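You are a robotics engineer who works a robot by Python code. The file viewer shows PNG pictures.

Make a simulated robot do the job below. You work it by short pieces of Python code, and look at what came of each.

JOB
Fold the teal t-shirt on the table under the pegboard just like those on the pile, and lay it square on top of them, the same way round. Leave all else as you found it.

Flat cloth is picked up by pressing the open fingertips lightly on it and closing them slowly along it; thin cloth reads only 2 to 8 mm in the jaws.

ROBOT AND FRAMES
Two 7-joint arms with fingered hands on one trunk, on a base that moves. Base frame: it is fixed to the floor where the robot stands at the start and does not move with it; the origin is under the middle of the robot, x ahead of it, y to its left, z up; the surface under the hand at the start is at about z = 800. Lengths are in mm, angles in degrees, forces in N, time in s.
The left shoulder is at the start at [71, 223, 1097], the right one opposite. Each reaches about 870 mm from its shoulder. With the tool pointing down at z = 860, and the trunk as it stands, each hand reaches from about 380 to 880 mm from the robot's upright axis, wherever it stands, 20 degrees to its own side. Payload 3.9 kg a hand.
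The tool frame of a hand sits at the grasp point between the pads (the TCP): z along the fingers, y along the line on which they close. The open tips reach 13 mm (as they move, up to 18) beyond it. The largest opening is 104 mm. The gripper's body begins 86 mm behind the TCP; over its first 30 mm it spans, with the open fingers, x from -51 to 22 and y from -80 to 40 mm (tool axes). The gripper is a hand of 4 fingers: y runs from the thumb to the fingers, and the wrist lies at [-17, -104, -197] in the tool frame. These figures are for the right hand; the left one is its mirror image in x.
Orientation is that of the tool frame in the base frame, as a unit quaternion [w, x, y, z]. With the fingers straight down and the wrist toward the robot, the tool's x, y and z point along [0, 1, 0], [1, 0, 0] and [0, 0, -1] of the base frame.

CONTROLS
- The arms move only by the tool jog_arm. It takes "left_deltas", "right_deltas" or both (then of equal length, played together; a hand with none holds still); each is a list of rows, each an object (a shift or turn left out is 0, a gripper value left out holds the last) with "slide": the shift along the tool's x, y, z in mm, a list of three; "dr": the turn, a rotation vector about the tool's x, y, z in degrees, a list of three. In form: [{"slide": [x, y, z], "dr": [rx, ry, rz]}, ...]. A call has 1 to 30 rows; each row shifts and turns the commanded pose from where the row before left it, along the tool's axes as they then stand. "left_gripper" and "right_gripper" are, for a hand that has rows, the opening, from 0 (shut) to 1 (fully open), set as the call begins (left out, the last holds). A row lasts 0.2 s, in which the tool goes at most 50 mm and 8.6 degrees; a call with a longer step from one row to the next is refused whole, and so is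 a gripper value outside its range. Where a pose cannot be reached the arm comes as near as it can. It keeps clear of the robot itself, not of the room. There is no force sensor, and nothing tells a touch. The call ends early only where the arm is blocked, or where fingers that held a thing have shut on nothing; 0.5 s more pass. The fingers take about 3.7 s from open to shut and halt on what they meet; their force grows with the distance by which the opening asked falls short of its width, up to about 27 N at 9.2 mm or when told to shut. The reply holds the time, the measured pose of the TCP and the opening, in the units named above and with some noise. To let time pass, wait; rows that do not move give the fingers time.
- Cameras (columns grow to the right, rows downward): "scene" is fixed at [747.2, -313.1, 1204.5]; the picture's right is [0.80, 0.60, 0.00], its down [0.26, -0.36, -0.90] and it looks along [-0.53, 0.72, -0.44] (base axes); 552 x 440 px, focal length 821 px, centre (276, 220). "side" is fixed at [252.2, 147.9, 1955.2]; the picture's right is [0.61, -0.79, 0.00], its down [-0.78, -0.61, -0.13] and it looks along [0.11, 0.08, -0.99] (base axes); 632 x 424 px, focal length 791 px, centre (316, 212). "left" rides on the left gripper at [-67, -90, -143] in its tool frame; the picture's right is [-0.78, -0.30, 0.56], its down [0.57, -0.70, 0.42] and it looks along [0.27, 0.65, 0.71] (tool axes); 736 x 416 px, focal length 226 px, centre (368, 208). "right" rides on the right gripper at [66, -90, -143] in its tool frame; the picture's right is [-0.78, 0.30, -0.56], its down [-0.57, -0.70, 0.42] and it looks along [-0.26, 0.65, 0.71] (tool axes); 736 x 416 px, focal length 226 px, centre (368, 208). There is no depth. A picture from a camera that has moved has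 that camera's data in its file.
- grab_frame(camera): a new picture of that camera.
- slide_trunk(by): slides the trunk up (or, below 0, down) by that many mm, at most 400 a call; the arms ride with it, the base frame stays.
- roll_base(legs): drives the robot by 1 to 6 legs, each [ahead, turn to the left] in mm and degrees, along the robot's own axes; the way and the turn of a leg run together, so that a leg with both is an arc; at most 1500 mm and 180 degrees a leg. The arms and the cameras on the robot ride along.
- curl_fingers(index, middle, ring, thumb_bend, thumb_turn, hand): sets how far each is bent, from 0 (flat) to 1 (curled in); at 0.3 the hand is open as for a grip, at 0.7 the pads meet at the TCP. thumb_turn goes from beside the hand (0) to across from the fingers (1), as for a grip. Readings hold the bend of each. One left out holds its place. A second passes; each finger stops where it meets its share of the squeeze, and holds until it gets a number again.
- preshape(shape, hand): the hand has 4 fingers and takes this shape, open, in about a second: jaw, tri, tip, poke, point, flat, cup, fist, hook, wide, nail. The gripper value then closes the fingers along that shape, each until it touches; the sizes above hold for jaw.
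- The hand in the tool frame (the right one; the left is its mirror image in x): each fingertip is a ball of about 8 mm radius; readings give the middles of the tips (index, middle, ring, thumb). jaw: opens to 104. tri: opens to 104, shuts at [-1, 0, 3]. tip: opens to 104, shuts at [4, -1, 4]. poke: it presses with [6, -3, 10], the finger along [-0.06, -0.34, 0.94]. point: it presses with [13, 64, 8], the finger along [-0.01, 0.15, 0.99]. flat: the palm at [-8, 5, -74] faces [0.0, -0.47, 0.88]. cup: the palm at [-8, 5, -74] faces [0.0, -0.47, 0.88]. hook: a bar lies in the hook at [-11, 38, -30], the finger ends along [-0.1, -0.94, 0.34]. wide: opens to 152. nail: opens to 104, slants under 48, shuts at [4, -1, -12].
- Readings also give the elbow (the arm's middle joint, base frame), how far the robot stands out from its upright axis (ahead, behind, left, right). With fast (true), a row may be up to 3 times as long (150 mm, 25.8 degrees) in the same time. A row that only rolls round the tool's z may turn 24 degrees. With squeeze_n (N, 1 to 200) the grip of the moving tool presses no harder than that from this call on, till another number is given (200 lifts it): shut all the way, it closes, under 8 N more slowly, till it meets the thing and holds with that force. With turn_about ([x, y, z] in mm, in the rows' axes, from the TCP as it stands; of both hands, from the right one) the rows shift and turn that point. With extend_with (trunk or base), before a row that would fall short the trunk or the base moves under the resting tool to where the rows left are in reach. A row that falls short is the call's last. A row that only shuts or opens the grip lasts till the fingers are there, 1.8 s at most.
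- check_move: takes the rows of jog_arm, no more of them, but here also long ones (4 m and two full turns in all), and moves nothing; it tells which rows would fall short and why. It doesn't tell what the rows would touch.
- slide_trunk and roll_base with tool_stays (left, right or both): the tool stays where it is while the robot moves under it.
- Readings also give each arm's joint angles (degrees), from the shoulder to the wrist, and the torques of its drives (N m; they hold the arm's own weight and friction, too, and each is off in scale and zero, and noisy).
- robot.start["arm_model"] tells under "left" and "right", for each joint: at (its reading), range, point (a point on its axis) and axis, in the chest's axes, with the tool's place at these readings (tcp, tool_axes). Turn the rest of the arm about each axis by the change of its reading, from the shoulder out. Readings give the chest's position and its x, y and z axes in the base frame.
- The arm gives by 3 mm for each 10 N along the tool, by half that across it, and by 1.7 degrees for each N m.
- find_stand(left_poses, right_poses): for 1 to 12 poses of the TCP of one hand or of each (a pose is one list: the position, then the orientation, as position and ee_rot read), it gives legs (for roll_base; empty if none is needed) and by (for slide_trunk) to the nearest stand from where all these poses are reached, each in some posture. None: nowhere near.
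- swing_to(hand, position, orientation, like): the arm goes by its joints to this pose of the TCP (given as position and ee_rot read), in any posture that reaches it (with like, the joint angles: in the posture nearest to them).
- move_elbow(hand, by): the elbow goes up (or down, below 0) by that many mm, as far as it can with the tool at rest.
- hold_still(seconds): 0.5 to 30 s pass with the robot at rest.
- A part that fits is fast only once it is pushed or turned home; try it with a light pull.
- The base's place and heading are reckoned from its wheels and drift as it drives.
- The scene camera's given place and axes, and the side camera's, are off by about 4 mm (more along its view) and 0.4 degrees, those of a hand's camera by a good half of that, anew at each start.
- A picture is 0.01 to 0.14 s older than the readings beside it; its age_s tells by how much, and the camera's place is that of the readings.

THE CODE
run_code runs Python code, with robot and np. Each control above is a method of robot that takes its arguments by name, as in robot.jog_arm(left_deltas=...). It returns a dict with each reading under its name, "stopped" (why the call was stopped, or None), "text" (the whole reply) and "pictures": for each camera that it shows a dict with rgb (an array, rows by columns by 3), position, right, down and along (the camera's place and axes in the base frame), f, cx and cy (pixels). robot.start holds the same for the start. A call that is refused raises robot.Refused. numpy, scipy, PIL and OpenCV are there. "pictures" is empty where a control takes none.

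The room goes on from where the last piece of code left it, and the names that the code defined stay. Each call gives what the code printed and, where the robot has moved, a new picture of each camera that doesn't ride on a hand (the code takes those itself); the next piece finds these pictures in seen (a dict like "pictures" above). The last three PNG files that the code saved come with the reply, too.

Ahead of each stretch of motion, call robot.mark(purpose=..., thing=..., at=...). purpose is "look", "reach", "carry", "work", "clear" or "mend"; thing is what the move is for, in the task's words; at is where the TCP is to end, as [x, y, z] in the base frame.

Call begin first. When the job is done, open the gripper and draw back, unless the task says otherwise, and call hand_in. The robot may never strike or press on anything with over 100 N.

Request:
begin()

```text
The code runs in /workdir/runs/start0.
t: 0.0
left_position: [469.3, 383.8, 964.9]
left_ee_rot: [0.004, 0.706, 0.708, 0.001]
left_opening: 103.6
left_shape: jaw
left_bend: [0.3, 0.3, 0.3, 0.3, 0.98]
left_fingertips: [[-11.9, 58.6, 2.8], [11.1, 60.3, 3.5], [34.6, 60.0, 0.2], [0.0, -60.7, 1.1]]
left_joint angles: [1.6, 52.4, 21.7, 134.3, 54.9, -97.3, 23.9]
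left_joint torques: [8.47, 9.01, 3.71, 3.8, -0.94, 0.94, 0.02]
left_elbow: [105.2, 458.0, 929.0]
right_position: [504.0, 9.9, 980.7]
right_ee_rot: [-0.001, 0.707, 0.707, -0.001]
right_opening: 103.6
right_shape: jaw
right_bend: [0.3, 0.3, 0.3, 0.3, 0.98]
right_fingertips: [[12.3, 58.6, 2.7], [-11.4, 60.5, 3.7], [-34.5, 59.1, 0.0], [0.3, -60.8, 0.8]]
right_joint angles: [83.7, 48.5, -58.4, 108.7, -118.0, 92.4, -106.3]
right_joint torques: [20.29, 4.01, 8.56, -2.14, -0.23, -0.02, 0.08]
right_elbow: [351.0, -343.9, 1140.0]
trunk travel left (down, up): [-549.0, 391.0]
robot x, y, heading: [-1.5, 0.4, -0.1]
stands out: [580.0, 240.0, 540.0, 410.0]
chest position: [0.2, 0.1, 1096.5]
chest axes: [[1.0, 0.0, -0.0002], [0.0, 1.0, -0.0001], [0.0002, 0.0001, 1.0]]
at 0 s; pictures: scene, side
```

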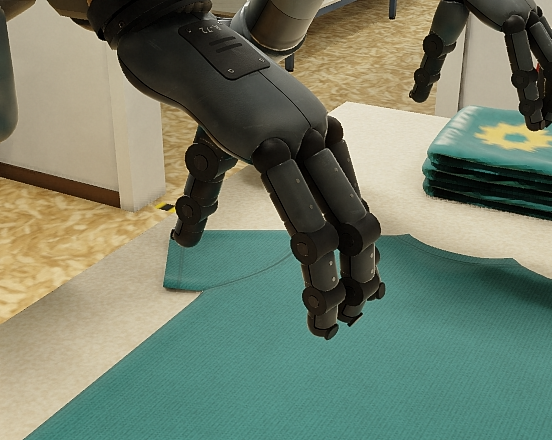

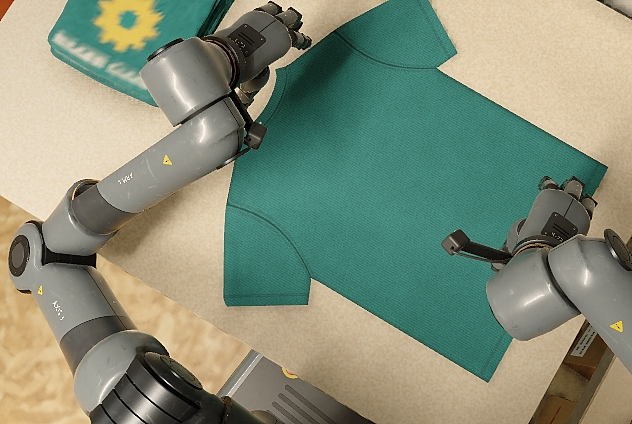

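```python
from PIL import Image
import cv2, json
print(robot.start.keys())
print(json.dumps(robot.start['arm_model']))
P={}
for c in ['scene','side','left','right']:
    r=robot.grab_frame(camera=c)
    P[c]=r['pictures'][c]
    print(c,{k:v for k,v in P[c].items() if k!='rgb'})
def save(img,name,s=1):
    im=Image.fromarray(np.asarray(img).astype(np.uint8))
    if s!=1: im=im.resize((int(im.width*s),int(im.height*s)),Image.LANCZOS)
    im.save(name)
save(P['left']['rgb'],'left.png',2);save(P['right']['rgb'],'right.png',2);save(P['side']['rgb'],'side.png',2.5)
P0=dict(P)
```

```text
dict_keys(['stopped', 'text', 't', 'left_position', 'left_ee_rot', 'left_opening', 'left_shape', 'left_bend', 'left_fingertips', 'left_joint angles', 'left_joint torques', 'left_elbow', 'right_position', 'right_ee_rot', 'right_opening', 'right_shape', 'right_bend', 'right_fingertips', 'right_joint angles', 'right_joint torques', 'right_elbow', 'trunk travel left (down, up)', 'robot x, y, heading', 'stands out', 'chest position', 'chest axes', 'pictures', 'arm_model'])
{"left": {"at": [1.58, 52.35, 21.7, 134.32, 54.86, -97.31, 23.87], "range": [[-66.0, 170.0], [-23.0, 147.0], [-147.0, 147.0], [2.0, 144.0], [-164.0, 164.0], [-115.0, 115.0], [-172.0, 172.0]], "point": [[69.8, 153.4, 0.1], [70.4, 222.9, 0.1], [72.4, 291.6, -52.8], [104.4, 458.4, -166.9], [194.4, 436.5, -102.1], [363.4, 400.9, 64.3], [396.8, 400.8, 20.6]], "axis": [[0.0, -0.9553, -0.2956], [0.9996, -0.0081, 0.0265], [-0.0226, -0.7918, 0.6104], [0.3844, -0.5705, -0.7258], [-0.6444, 0.3971, -0.6535], [-0.3193, -0.9163, -0.2419], [-0.6072, 0.0018, 0.7945]], "slides": [false, false, false, false, false, false, false], "tcp": [469.2, 383.5, -131.5], "tool_axes": [[-0.0025, 1.0, -0.0042], [1.0, 0.0025, 0.0068], [0.0068, -0.0042, -1.0]]},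 "right": {"at": [83.73, 48.5, -58.41, 108.73, -117.99, 92.45, -106.33], "range": [[-66.0, 170.0], [-23.0, 147.0], [-147.0, 147.0], [2.0, 144.0], [-164.0, 164.0], [-115.0, 115.0], [-172.0, 172.0]], "point": [[69.8, -153.7, 0.1], [90.2, -217.8, 17.5], [163.9, -263.2, 23.1], [350.6, -344.5, 43.2], [401.0, -246.7, 69.5], [399.6, -7.2, 81.1], [432.6, -7.1, 37.1]], "axis": [[0.0, -0.9554, 0.2954], [-0.1091, -0.2936, -0.9497], [0.8492, -0.5241, 0.0645], [-0.1778, -0.1687, 0.9695], [0.1982, 0.9589, 0.2031], [-0.7678, 0.2807, -0.576], [0.6003, 0.0008, -0.7998]], "slides": [false, false, false, false, false, false, false], "tcp": [503.7, 9.8, -115.6], "tool_axes": [[-0.0008, 1.0, 0.0004], [1.0, 0.0008, -0.0019], [-0.0019, 0.0004, -1.0]]}}
scene {'position': array([ 747.2, -313.1, 1204.5]), 'right': array([0.8031, 0.5959, 0.    ]), 'down': array([ 0.2635, -0.3551, -0.8969]), 'along': array([-0.5345,  0.7203, -0.4422]), 'f': 821.1, 'cx': 276.0, 'cy': 220.0, 'age_s': 0.055}
side {'position': array([ 252.2,  147.9, 1955.2]), 'right': array([ 0.6146, -0.7888,  0.    ]), 'down': array([-0.7817, -0.609 , -0.1345]), 'along': array([ 0.1061,  0.0827, -0.9909]), 'f': 791.2, 'cx': 316.0, 'cy': 212.0, 'age_s': 0.089}
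left {'position': array([ 378.9,  318. , 1107.6]), 'right': array([-0.2895, -0.7787, -0.5567]), 'down': array([-0.7003,  0.5687, -0.4315]), 'along': array([ 0.6527,  0.2649, -0.7098]), 'f': 226.3, 'cx': 368.0, 'cy': 208.0, 'age_s': 0.048}
right {'position': array([ 413.5,   76. , 1124.8]), 'right': array([ 0.2986, -0.7759,  0.5558]), 'down': array([-0.7008, -0.5735, -0.4242]), 'along': array([ 0.6479, -0.2628, -0.7149]), 'f': 226.3, 'cx': 368.0, 'cy': 208.0, 'age_s': 0.042}
at 0 s; pictures: left.png, right.png, side.png
```

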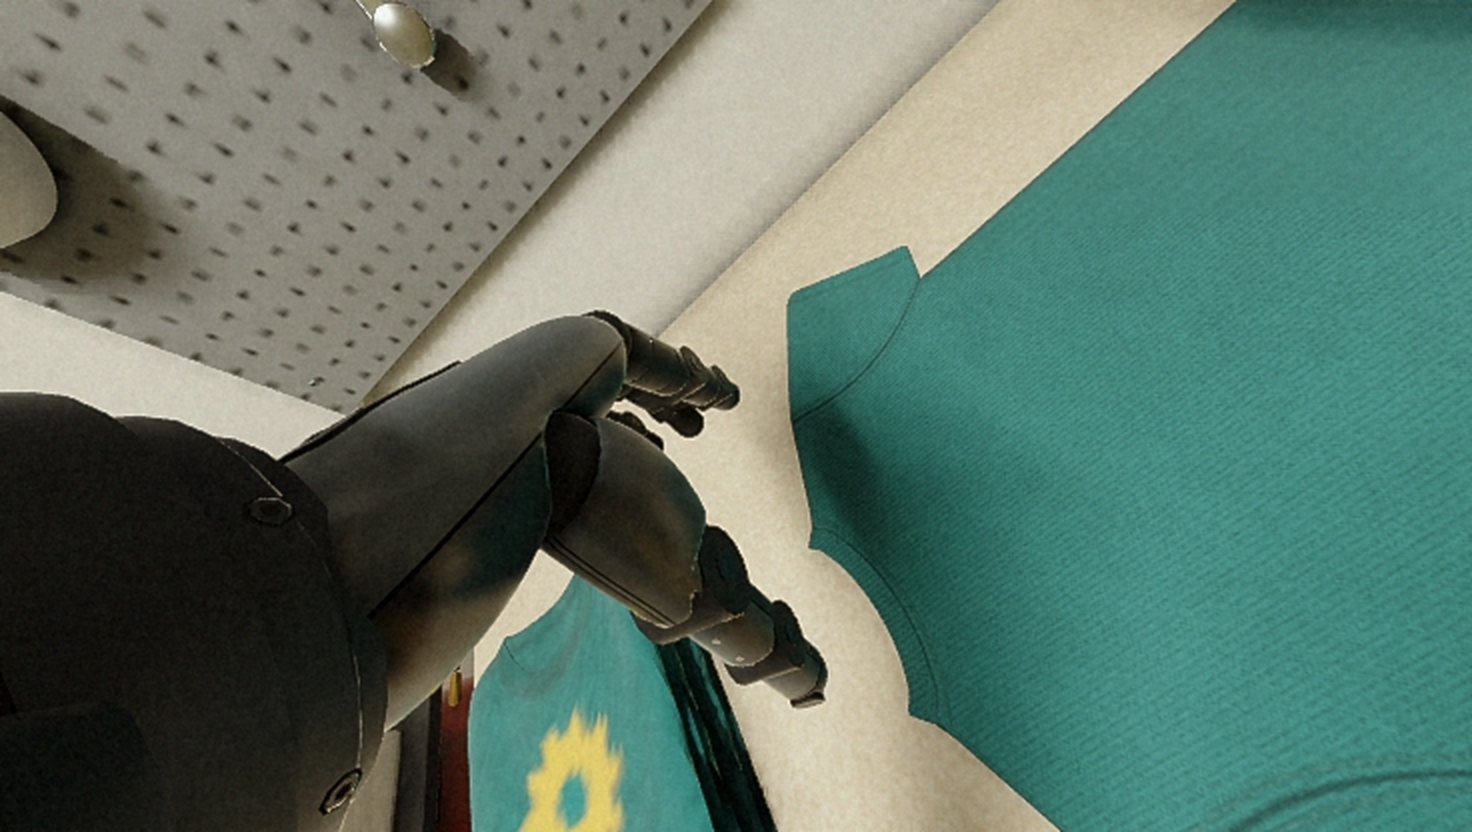

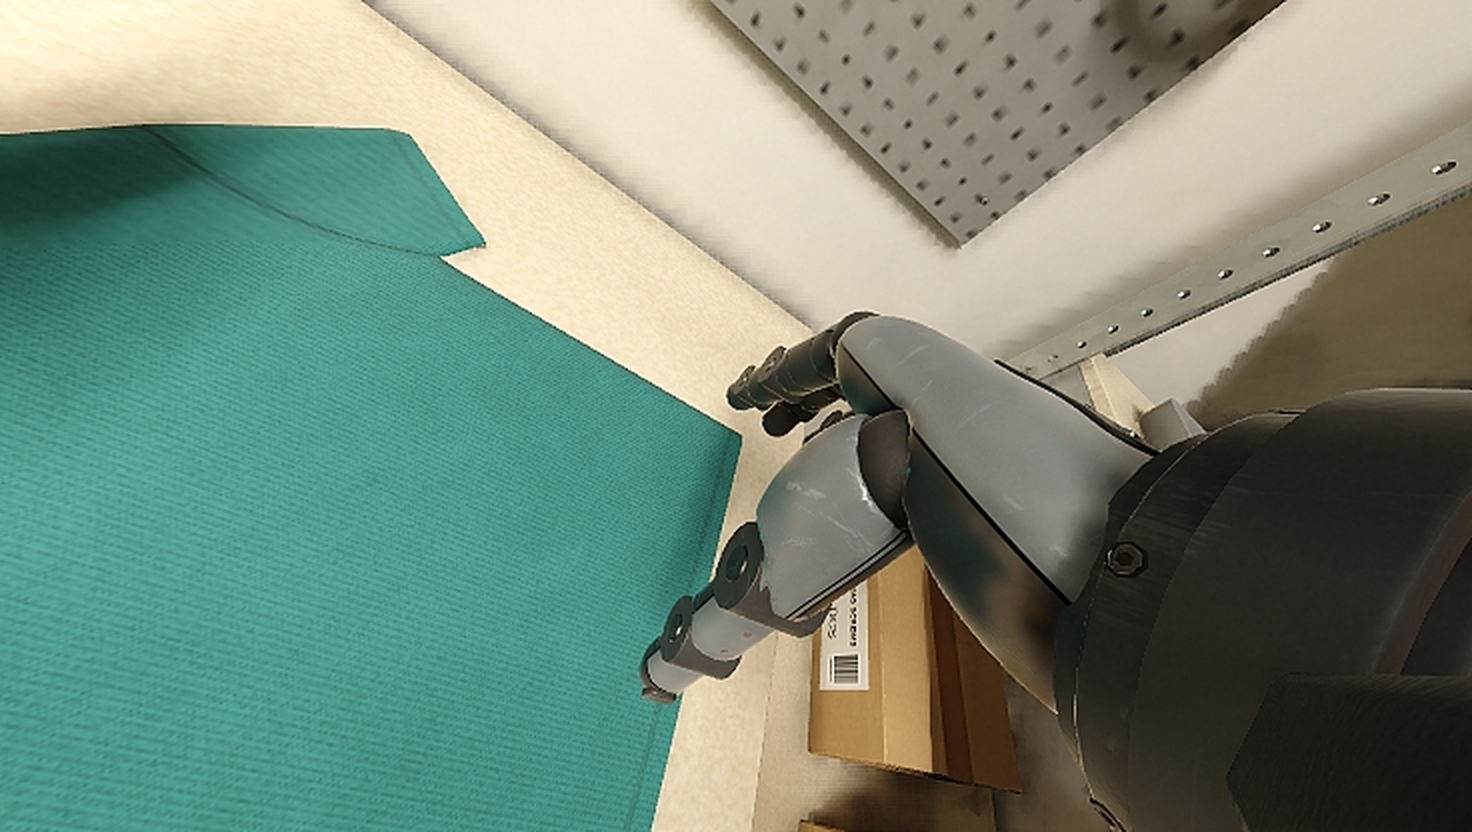

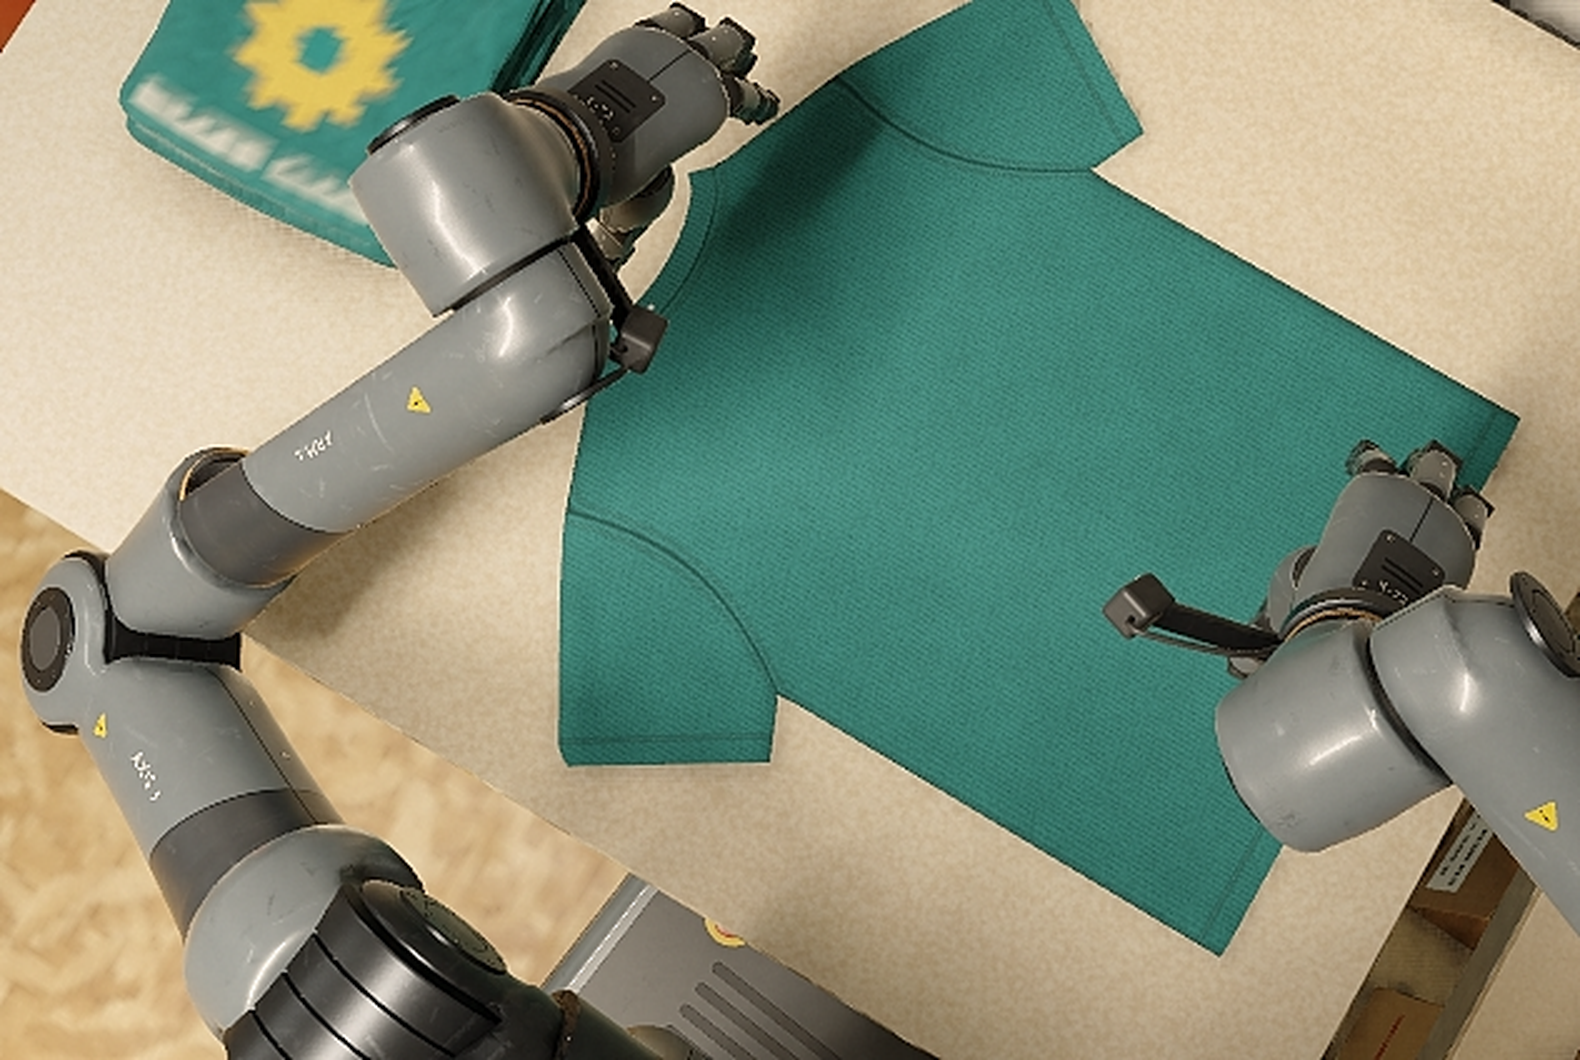

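```python
def ray(p,u,v):
    d=np.array(p['along'])+np.array(p['right'])*(u-p['cx'])/p['f']+np.array(p['down'])*(v-p['cy'])/p['f']
    return d/np.linalg.norm(d)
def onz(p,u,v,z):
    d=ray(p,u,v);o=np.array(p['position']);return o+d*(z-o[2])/d[2]
def proj(p,X):
    X=np.asarray(X,float)-np.array(p['position'])
    w=X@np.array(p['along'])
    return np.stack([p['cx']+p['f']*(X@np.array(p['right']))/w,p['cy']+p['f']*(X@np.array(p['down']))/w],-1)
def tri(obs):
    A=np.zeros((3,3));b=np.zeros(3)
    for p,u,v in obs:
        d=ray(p,u,v);M=np.eye(3)-np.outer(d,d);A+=M;b+=M@np.array(p['position'])
    X=np.linalg.solve(A,b)
    return X,[np.round(proj(p,X)-[u,v],1) for p,u,v in obs]
def ortho(p,z,xr=(50,1000),yr=(-350,900),s=1.0,grid=50):
    xs=np.arange(xr[1],xr[0],-1/s);ys=np.arange(yr[1],yr[0],-1/s)
    Y,X=np.meshgrid(ys,xs)
    W=np.stack([X,Y,np.full_like(X,z)],-1)
    uv=proj(p,W).astype(np.float32)
    w=(W-np.array(p['position']))@np.array(p['along'])
    uv[w<=0]=-100
    im=cv2.remap(np.ascontiguousarray(p['rgb']),uv[...,0]-0.0,uv[...,1]-0.0,cv2.INTER_CUBIC)
    if grid:
        ov=im.copy()
        for x in range(int(np.ceil(xr[0]/grid)*grid),xr[1],grid):
            r=int(round((xr[1]-x)*s));cv2.line(ov,(0,r),(im.shape[1],r),(255,255,255),1)
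        for y in range(int(np.ceil(yr[0]/grid)*grid),yr[1],grid):
            c=int(round((yr[1]-y)*s));cv2.line(ov,(c,0),(c,im.shape[0]),(255,255,255),1)
        im=cv2.addWeighted(im,0.75,ov,0.25,0)
        for x in range(int(np.ceil(xr[0]/grid)*grid),xr[1],grid):
            r=int(round((xr[1]-x)*s));cv2.putText(im,str(x),(2,r+4),0,0.4,(255,0,0),1)
        for y in range(int(np.ceil(yr[0]/grid)*grid),yr[1],grid):
            c=int(round((yr[1]-y)*s));cv2.putText(im,str(y),(c-12,12),0,0.4,(255,0,0),1)
    return im
save(ortho(P['side'],800),'o_side.png');save(ortho(P['left'],800),'o_left.png');save(P['scene']['rgb'][60:260,330:],'pile.png',6)
```

```text
at 0 s; pictures: o_side.png, o_left.png, pile.png
```

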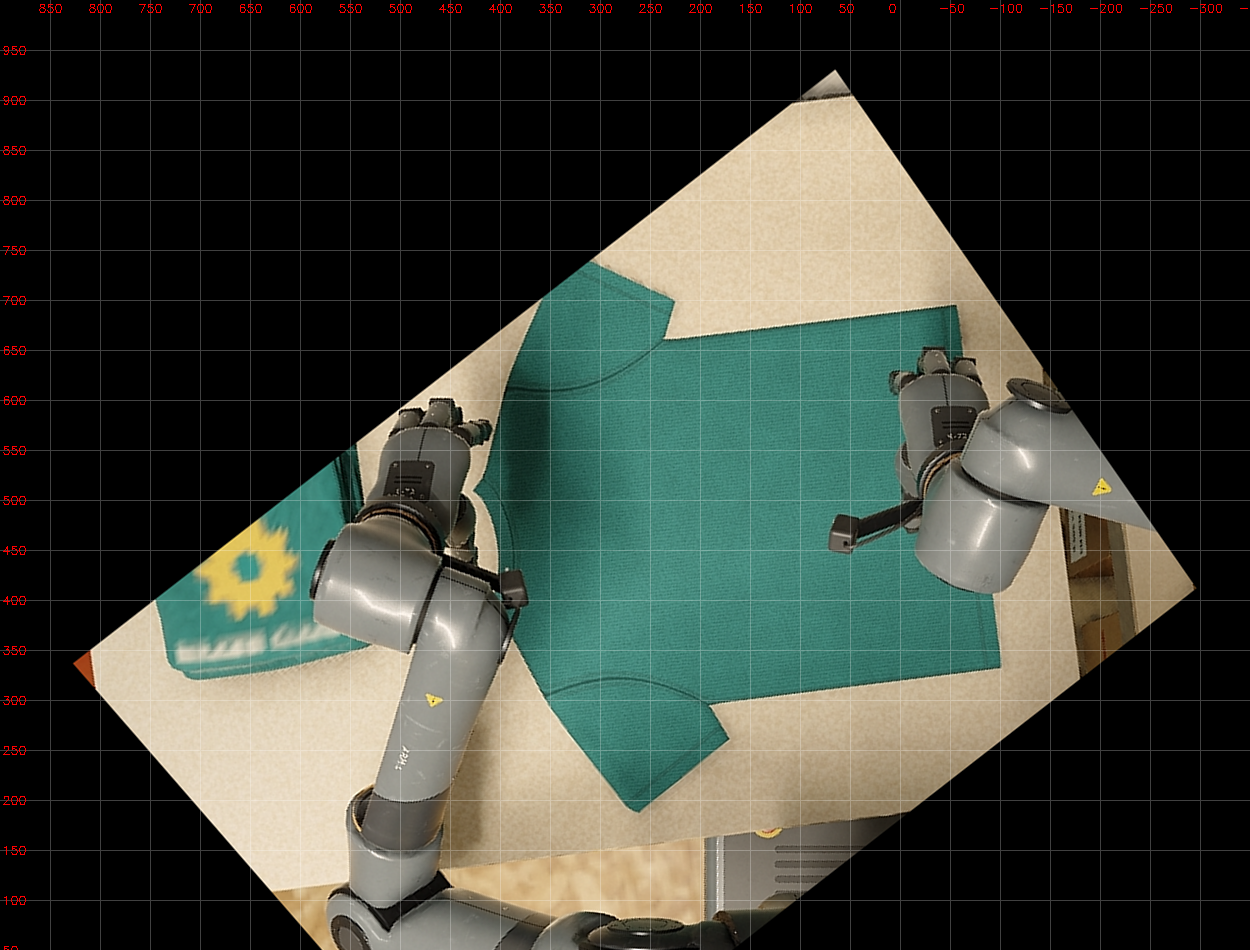

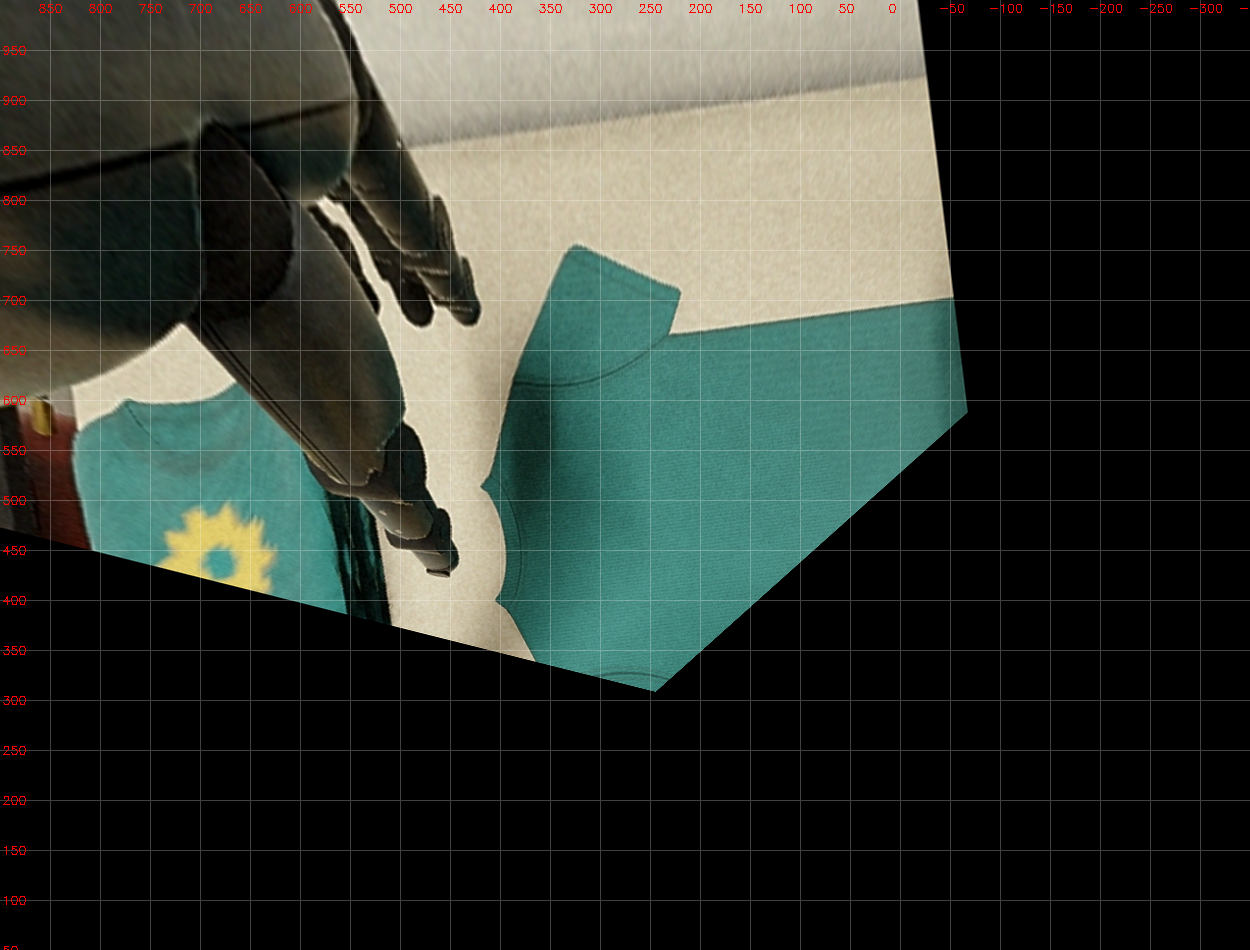

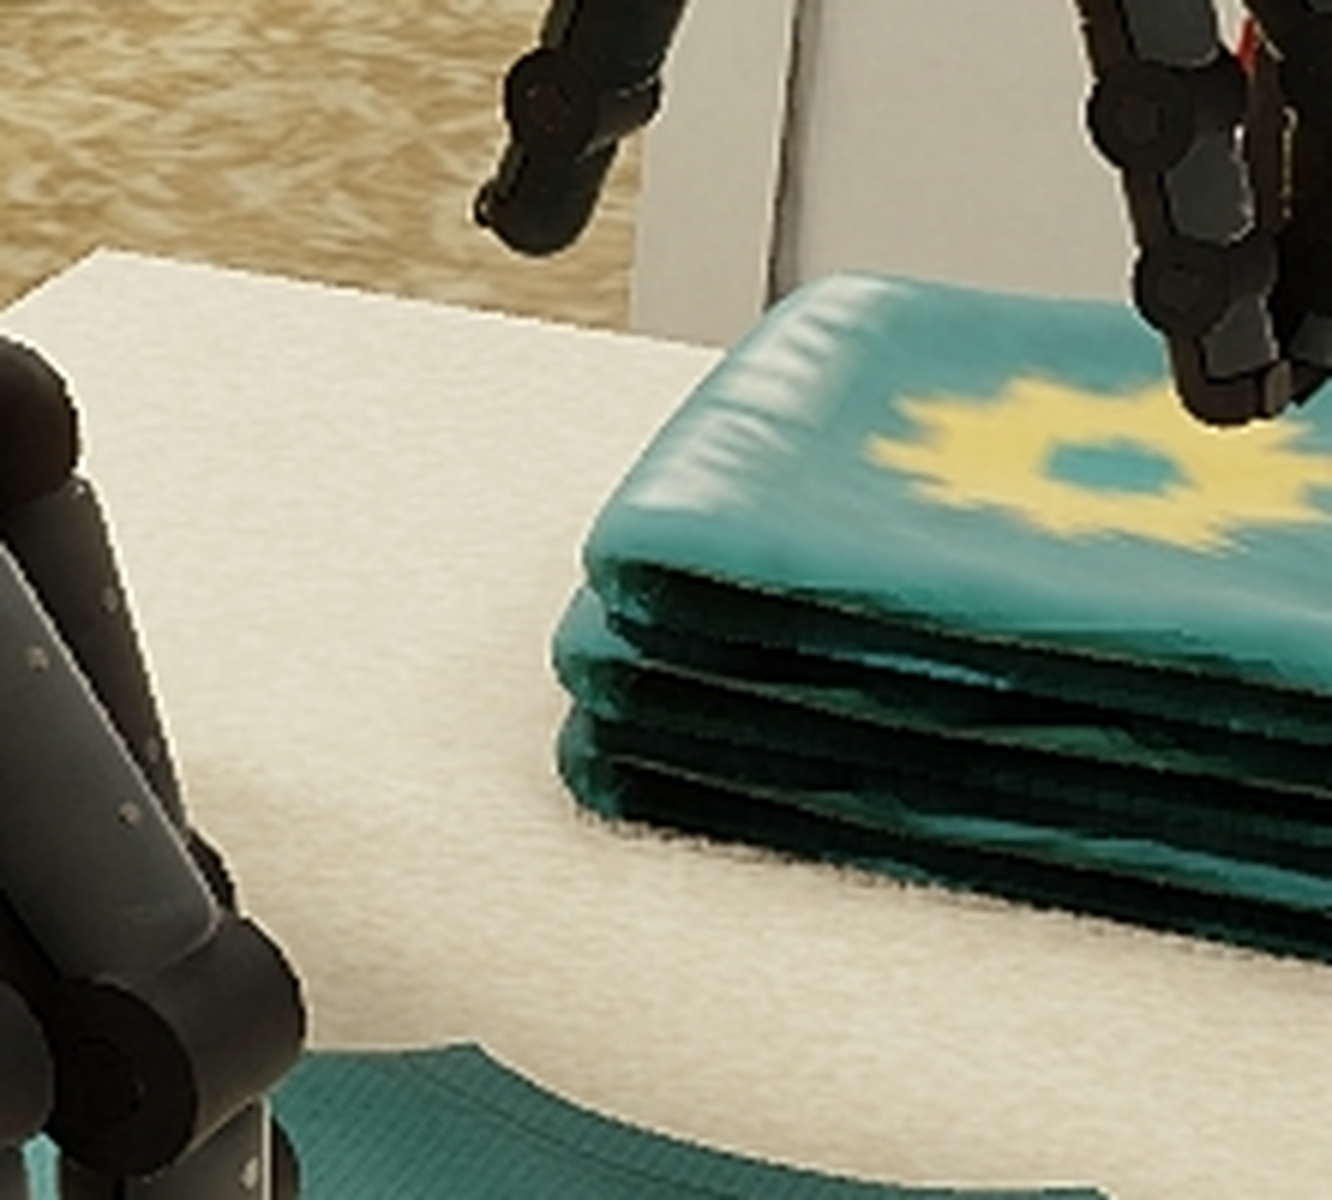

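```python
X,e=tri([(P['side'],321/2.5,50/2.5),(P['scene'],330+1113/6,60+466/6),(P['left'],573/2,797/2)]);print('gear',X,e)
# armpit near, side & scene
X,e=tri([(P['side'],779/2.5,693/2.5),(P['scene'],202,292)]);print('armpit near',X,e)
X,e=tri([(P['side'],769/2.5,762/2.5),(P['scene'],163,288)]);print('sleeve near',X,e)
X,e=tri([(P['side'],1093/2.5,170/2.5),(P['left'],920/2,279/2),(P['right'],440/2,257/2)]);print('armpit far',X,e)
X,e=tri([(P['side'],1142/2.5,132/2.5),(P['left'],907/2,246/2),(P['right'],486/2,244/2)]);print('sleeve far',X,e)
X,e=tri([(P['side'],1519/2.5,419/2.5),(P['right'],742/2,435/2)]);print('hem far',X,e)
X,e=tri([(P['side'],690/2.5,173/2.5),(P['left'],809/2,547/2),(P['scene'],513,258.5)]);print('neck far',X,e)
X,e=tri([(P['left'],909/2,715/2),(P['scene'],409,234)]);print('neck near',X,e)
zt=853
a=ortho(P['side'],zt,(250,650),(450,850),2);b=ortho(P['left'],zt,(250,650),(450,850),2);c=ortho(P['scene'],zt,(250,650),(450,850),2)
save(np.hstack([a,b]),'pile_o.png');save(c,'pile_o2.png')
save(P['left']['rgb'][260:416,200:420],'pile_l.png',6)
```

```text
gear [424.02881697 624.17229413 850.37463891] [array([2.2, 2.7]), array([4.9, 0.3]), array([-2.1,  5.2])]
armpit near [293.29015916 187.47805919 796.95467035] [array([0.3, 3. ]), array([ 4.6, -0.6])]
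sleeve near [259.09162043 168.19818586 798.23952059] [array([0.3, 2.1]), array([ 3.3, -0.4])]
armpit far [661.10372429 233.52030527 800.00355495] [array([0.5, 0.7]), array([0.5, 1.3]), array([ 0.6, -1.7])]
sleeve far [697.44872179 222.38621135 803.70486655] [array([1.5, 1.2]), array([0.5, 1.9]), array([-0.1, -2.5])]
hem far [695.32091704 -57.62550224 796.82265924] [array([0.2, 0.5]), array([-0.2, -0.4])]
neck far [508.79545828 420.36694291 802.13714622] [array([2. , 2.5]), array([-0.2,  2.7]), array([ 4.9, -1.5])]
neck near [396.74589422 403.3329125  801.5848644 ] [array([2.4, 1.8]), array([ 2.5, -0.4])]
at 0 s; pictures: pile_o.png, pile_o2.png, pile_l.png
```

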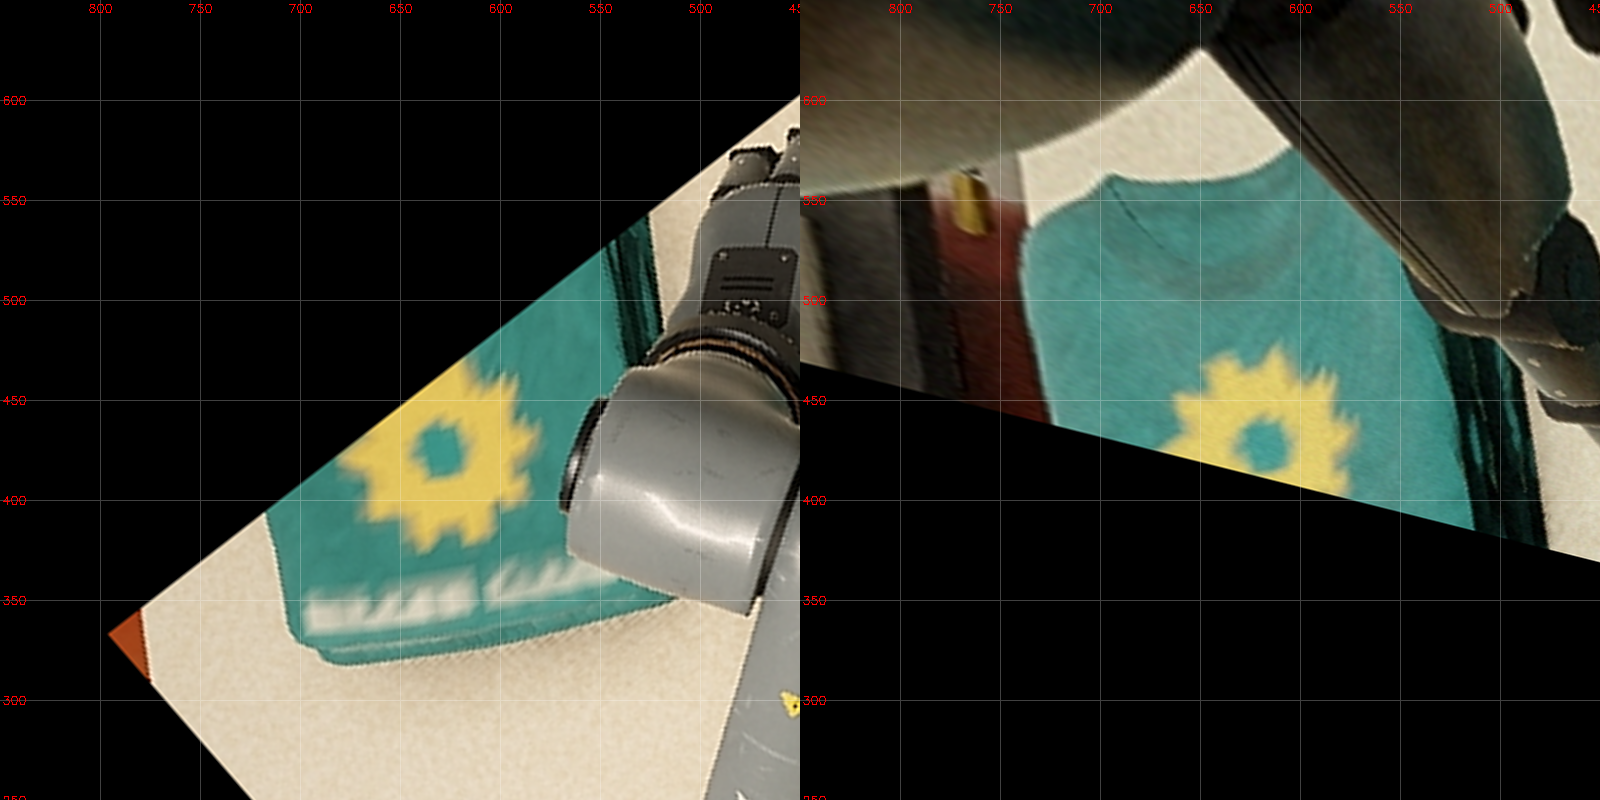

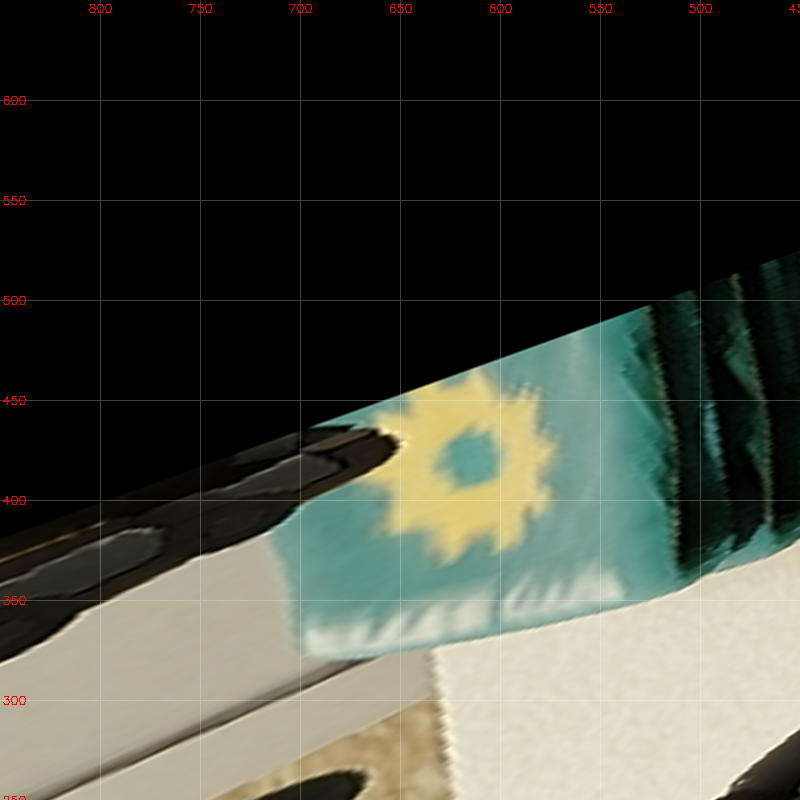

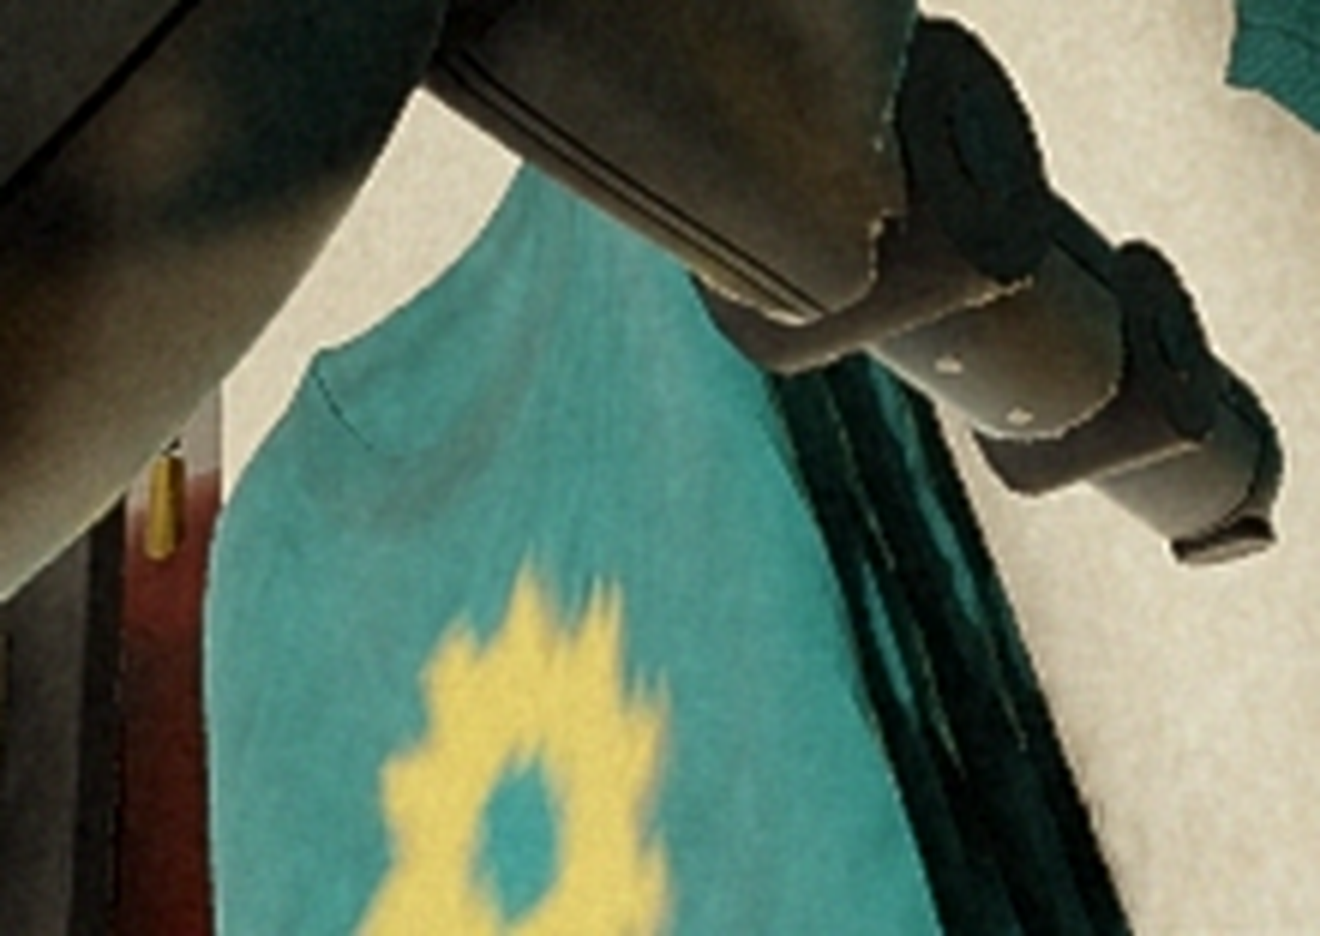

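```python
from scipy.spatial.transform import Rotation as Rot, Slerp
from scipy.optimize import least_squares
AM=robot.start['arm_model']
def fk(h,q,full=False):
    m=AM[h];R=np.eye(3);t=np.zeros(3);pts=[]
    for i in range(7):
        a=np.array(m['axis'][i]);a=a/np.linalg.norm(a);p=np.array(m['point'][i])
        pts.append(R@p+t)
        Ri=Rot.from_rotvec(a*np.radians(q[i]-m['at'][i])).as_matrix()
        t=R@(p-Ri@p)+t;R=R@Ri
    T=R@np.array(m['tcp'])+t;RT=R@np.array(m['tool_axes']).T
    return (T,RT,np.array(pts)) if full else (T,RT)
def ik(h,pos,R,q0,stand=(0,0,0,1096.5),margin=3):
    x,y,hd,cz=stand
    Rb=Rot.from_euler('z',hd,degrees=True).as_matrix()
    p=Rb.T@(np.array(pos)-[x,y,cz]);Rt=Rb.T@R
    rg=np.array(AM[h]['range']);lo=rg[:,0]+margin;hi=rg[:,1]-margin
    q0=np.clip(q0,lo+.01,hi-.01)
    def f(q):
        T,RT=fk(h,q)
        return np.r_[T-p,200*Rot.from_matrix(RT@Rt.T).as_rotvec(),0.01*(q-q0)]
    s=least_squares(f,q0,bounds=(lo,hi),max_nfev=60)
    return s.x,np.linalg.norm(s.fun[:6])
# shirt frame
hemN=onz(P['side'],1221/2.5,956/2.5,800);hemF=onz(P['side'],1519/2.5,419/2.5,800)
O=(hemN+hemF)/2;O[2]=0
apN=onz(P['side'],779/2.5,693/2.5,800);apF=onz(P['side'],1093/2.5,170/2.5,800)
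V=(apN+apF)/2-(hemN+hemF)/2;V/=np.linalg.norm(V);U=np.array([V[1],-V[0],0])
TH=np.degrees(np.arctan2(U[1],U[0]));print(O,U,V,TH)
def W(u,v,z):return O+U*u+V*v+np.array([0,0,z])
def S(X):
    d=np.asarray(X)-O;return np.array([d@U,d@V,d[...,2]]).T
for n,(a,b) in dict(hemN=(1221,956),hemF=(1519,419),apN=(779,693),apF=(1093,170),slN1=(769,762),slN2=(566,766),slN3=(559,745),shN=(568,512),slF1=(1142,132),shF=(838,77),neckF=(690,173),tabN1=(0,490),tabN2=(938,1058),tabR1=(1335,1058),tabR2=(1578,595),tabL=(0,52),wall=(1495,2)).items():
    print(n,S(onz(P['side'],a/2.5,b/2.5,800)).round(1))
R0=np.array([[0,1,0],[1,0,0],[0,0,-1.]]).T
def ori(yaw=0,tilt=0,roll=0):
    # yaw about z from the shirt's u axis; tilt>0: fingers point forward (tool y side); roll about tool y
    return Rot.from_euler('z',TH+yaw,degrees=True).as_matrix()@R0@Rot.from_euler('x',-tilt,degrees=True).as_matrix()@Rot.from_euler('y',roll,degrees=True).as_matrix()
print(ori(0,30).round(2))
print(S([0,0,0]))
def orthoS(p,z,ur=(-350,420),vr=(-130,900),s=1.3,grid=50):
    us=np.arange(ur[1],ur[0],-1/s);vs=np.arange(vr[1],vr[0],-1/s)
    Vv,Uu=np.meshgrid(vs,us)
    Wd=O+Uu[...,None]*U+Vv[...,None]*V+np.array([0,0,z])
    uv=proj(p,Wd).astype(np.float32)
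    w=(Wd-np.array(p['position']))@np.array(p['along']);uv[w<=0]=-100
    im=cv2.remap(np.ascontiguousarray(p['rgb']),uv[...,0],uv[...,1],cv2.INTER_CUBIC)
    if grid:
        ov=im.copy();L=[]
        for x in range(int(np.ceil(ur[0]/grid)*grid),ur[1],grid):
            r=int(round((ur[1]-x)*s));cv2.line(ov,(0,r),(im.shape[1],r),(255,255,255),1);L.append((str(x),(2,r+4)))
        for y in range(int(np.ceil(vr[0]/grid)*grid),vr[1],grid):
            c=int(round((vr[1]-y)*s));cv2.line(ov,(c,0),(c,im.shape[0]),(255,255,255),1);L.append((str(y),(c-12,12)))
        im=cv2.addWeighted(im,0.8,ov,0.2,0)
        for t,xy in L:cv2.putText(im,t,xy,0,0.4,(255,0,0),1)
    return im
save(orthoS(P['side'],800),'s.png')
zt=850
save(np.hstack([orthoS(P[c],zt,(-150,200),(550,850),1.7) for c in ['side','left','scene']]),'pile_o.png')
```

```text
[513.92399882 -78.99728073   0.        ] [0.99289364 0.11900511 0.        ] [-0.11900511  0.99289364  0.        ] 6.83468836607824
hemN [-182.   -1.  800.]
hemF [182.   1. 800.]
apN [-184.   293.4  800. ]
apF [184. 294. 800.]
slN1 [-221.2  277.7  800. ]
slN2 [-284.   377.4  800. ]
slN3 [-275.8  387.3  800. ]
shN [-157.   455.2  800. ]
slF1 [220.  280.5 800. ]
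shF [154.7 456.  800. ]
neckF [ 56.6 501.6 800. ]
tabN1 [-319.2  749.6  800. ]
tabN2 [-314.7  108.9  800. ]
tabR1 [-198.1  -84.5  800. ]
tabR2 [107.2 -78.4 800. ]
tabL [-95.4 901.5 800. ]
wall [403.1 136.5 800. ]
[[-0.12  0.86  0.5 ]
 [ 0.99  0.1   0.06]
 [ 0.    0.5  -0.87]]
[-500.87079013  139.59548174    0.        ]
at 0 s; pictures: s.png, pile_o.png
```

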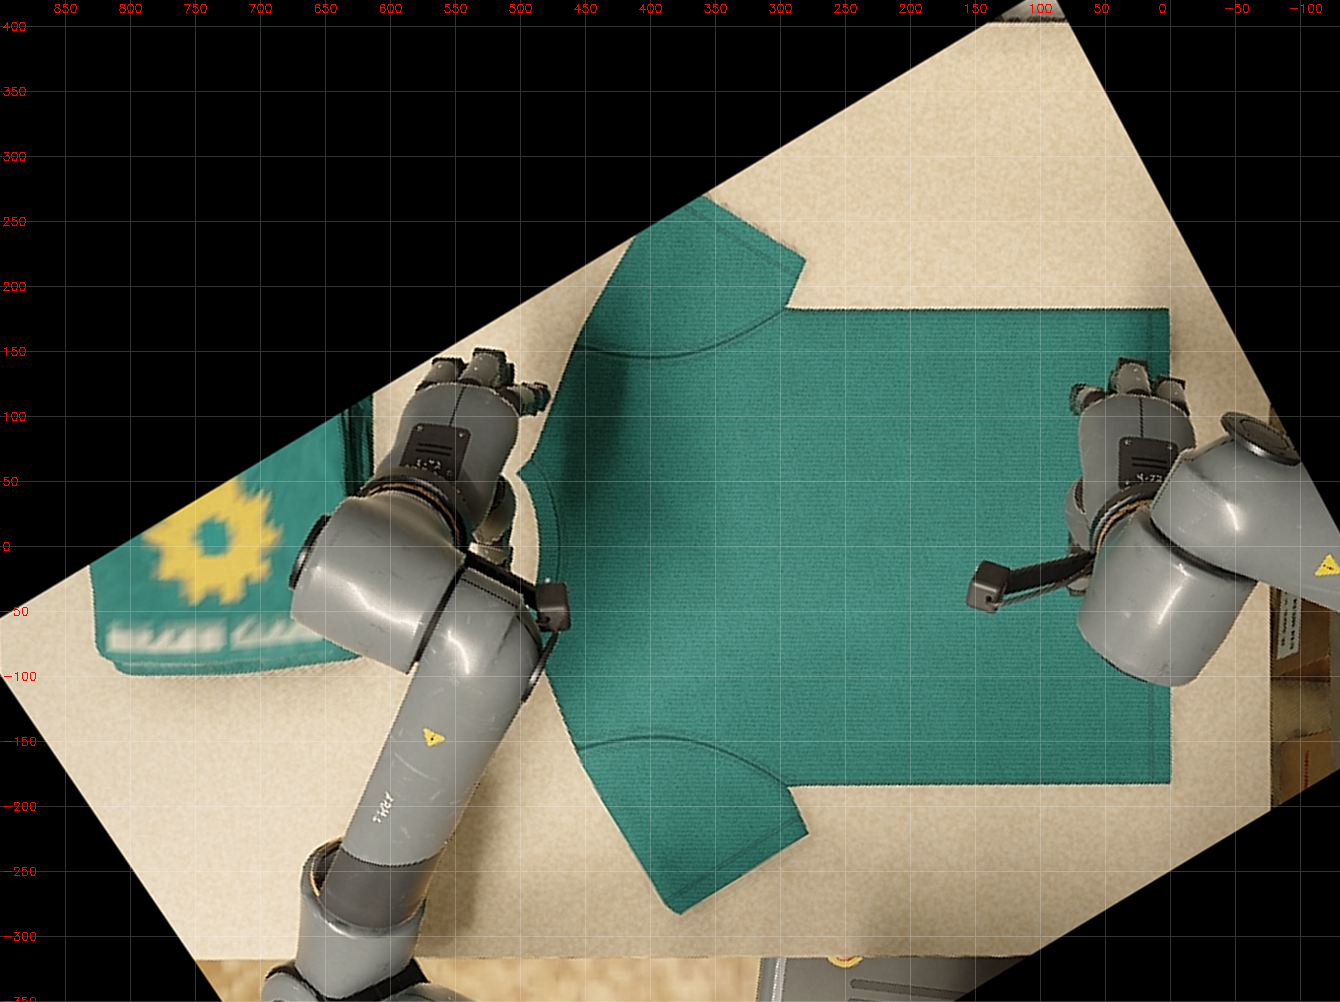

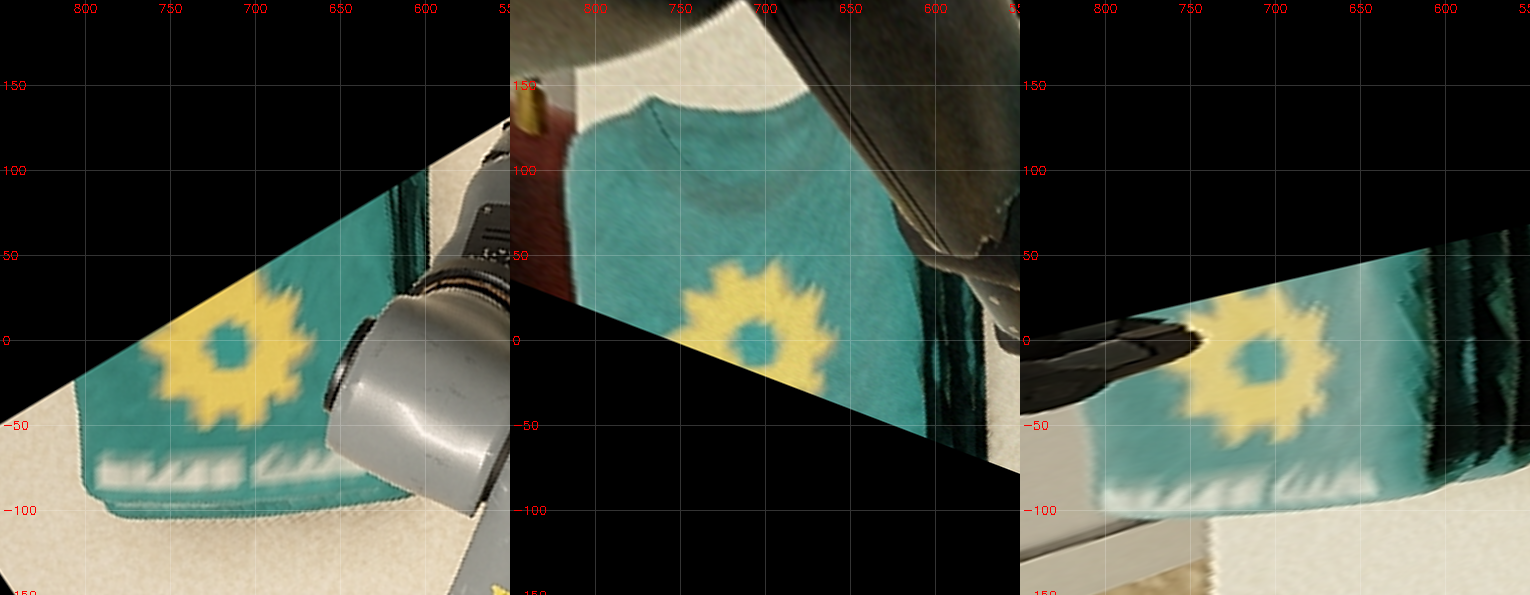

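```python
ST=dict(robot.start)
def q2R(q):return Rot.from_quat([q[1],q[2],q[3],q[0]]).as_matrix()
def R2q(R):
    q=Rot.from_matrix(R).as_quat();return [q[3],q[0],q[1],q[2]]
CMD={h:(np.array(ST[h+'_position']),q2R(ST[h+'_ee_rot'])) for h in ['left','right']}
def rows_for(start,poses):
    p,R=start;out=[]
    for (p2,R2) in poses:
        out.append({'slide':[float(x) for x in R.T@(np.array(p2)-p)],'dr':[float(x) for x in Rot.from_matrix(R.T@R2).as_rotvec(degrees=True)]})
        p,R=np.array(p2),R2
    return out
def chk(h,poses,start=None):
    r=robot.check_move(**{h+'_deltas':rows_for(start or CMD[h],poses)})
    return r['text']
for tilt in [0]:
  for yaw in [0,-45,-90]:
    print('L near',yaw,chk('left',[(W(-250,350,900),ori(yaw,tilt)),(W(-250,350,812),ori(yaw,tilt))]))
    print('R near',-yaw,chk('right',[(W(-165,25,900),ori(-yaw,tilt)),(W(-165,25,812),ori(-yaw,tilt))]))
print('L far',chk('left',[(W(250,350,900),ori()),(W(250,350,812),ori())]))
print('R far',chk('right',[(W(165,25,900),ori()),(W(165,25,812),ori())]))
```

```text
L near 0 left hand would fall short: row 1, 2 (row 1: joint 4, 6 at its end (1 is at the shoulder); short by 240.0 mm and 5.0 degrees; the last pose is in reach with the trunk moved by 100.0 mm; with extend_with the robot looks for a place from which the rows are in reach)
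left fingertips at the last pose, as now bent (base frame): [[284.0, 234.0, 809.0], [282.0, 257.0, 808.0], [279.0, 281.0, 812.0], [164.0, 232.0, 811.0]]
R near 0 right hand would fall short: row 1 (row 1: joint 4 at its end (1 is at the shoulder); short by 21.0 mm and 1.0 degrees; another posture of the arm reaches the last pose; with extend_with the robot looks for a place from which the rows are in reach)
right fingertips at the last pose, as now bent (base frame): [[404.0, -55.0, 809.0], [408.0, -78.0, 808.0], [410.0, -102.0, 812.0], [288.0, -81.0, 811.0]]
L near -45 left hand would fall short: row 1, 2 (row 1: joint 4 at its end (1 is at the shoulder); short by 234.0 mm and 31.0 degrees; the last pose is in reach with the trunk moved by 50.0 mm; with extend_with the robot looks for a place from which the rows are in reach)
left fingertips at the last pose, as now bent (base frame): [[263.0, 193.0, 809.0], [278.0, 210.0, 808.0], [293.0, 229.0, 812.0], [177.0, 276.0, 811.0]]
R near 45 every row is in reach
right fingertips at the last pose, as now bent (base frame): [[374.0, -20.0, 809.0], [393.0, -33.0, 808.0], [411.0, -49.0, 812.0], [310.0, -121.0, 811.0]]
L near -90 left hand would fall short: row 1, 2 (row 1: joint 1, 4 at its end (1 is at the shoulder); short by 195.0 mm and 55.0 degrees; another posture of the arm reaches the last pose; with extend_with the robot looks for a place from which the rows are in reach)
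left fingertips at the last pose, as now bent (base frame): [[219.0, 179.0, 809.0], [242.0, 180.0, 808.0], [266.0, 183.0, 812.0], [217.0, 298.0, 811.0]]
R near 90 right hand would fall short: row 1, 2 (row 1: joint 7 at its end (1 is at the shoulder); short by 77.0 mm and 38.0 degrees; another posture of the arm reaches the last pose; with extend_with the robot looks for a place from which the rows are in reach)
right fingertips at the last pose, as now bent (base frame): [[328.0, -17.0, 809.0], [351.0, -13.0, 808.0], [375.0, -11.0, 812.0], [354.0, -133.0, 811.0]]
L far every row is in reach
left fingertips at the last pose, as now bent (base frame): [[781.0, 293.0, 809.0], [779.0, 316.0, 808.0], [776.0, 340.0, 812.0], [661.0, 291.0, 811.0]]
R far every row is in reach
right fingertips at the last pose, as now bent (base frame): [[732.0, -15.0, 809.0], [736.0, -38.0, 808.0], [738.0, -62.0, 812.0], [615.0, -41.0, 811.0]]
at 0 s; pictures: scene, side
```

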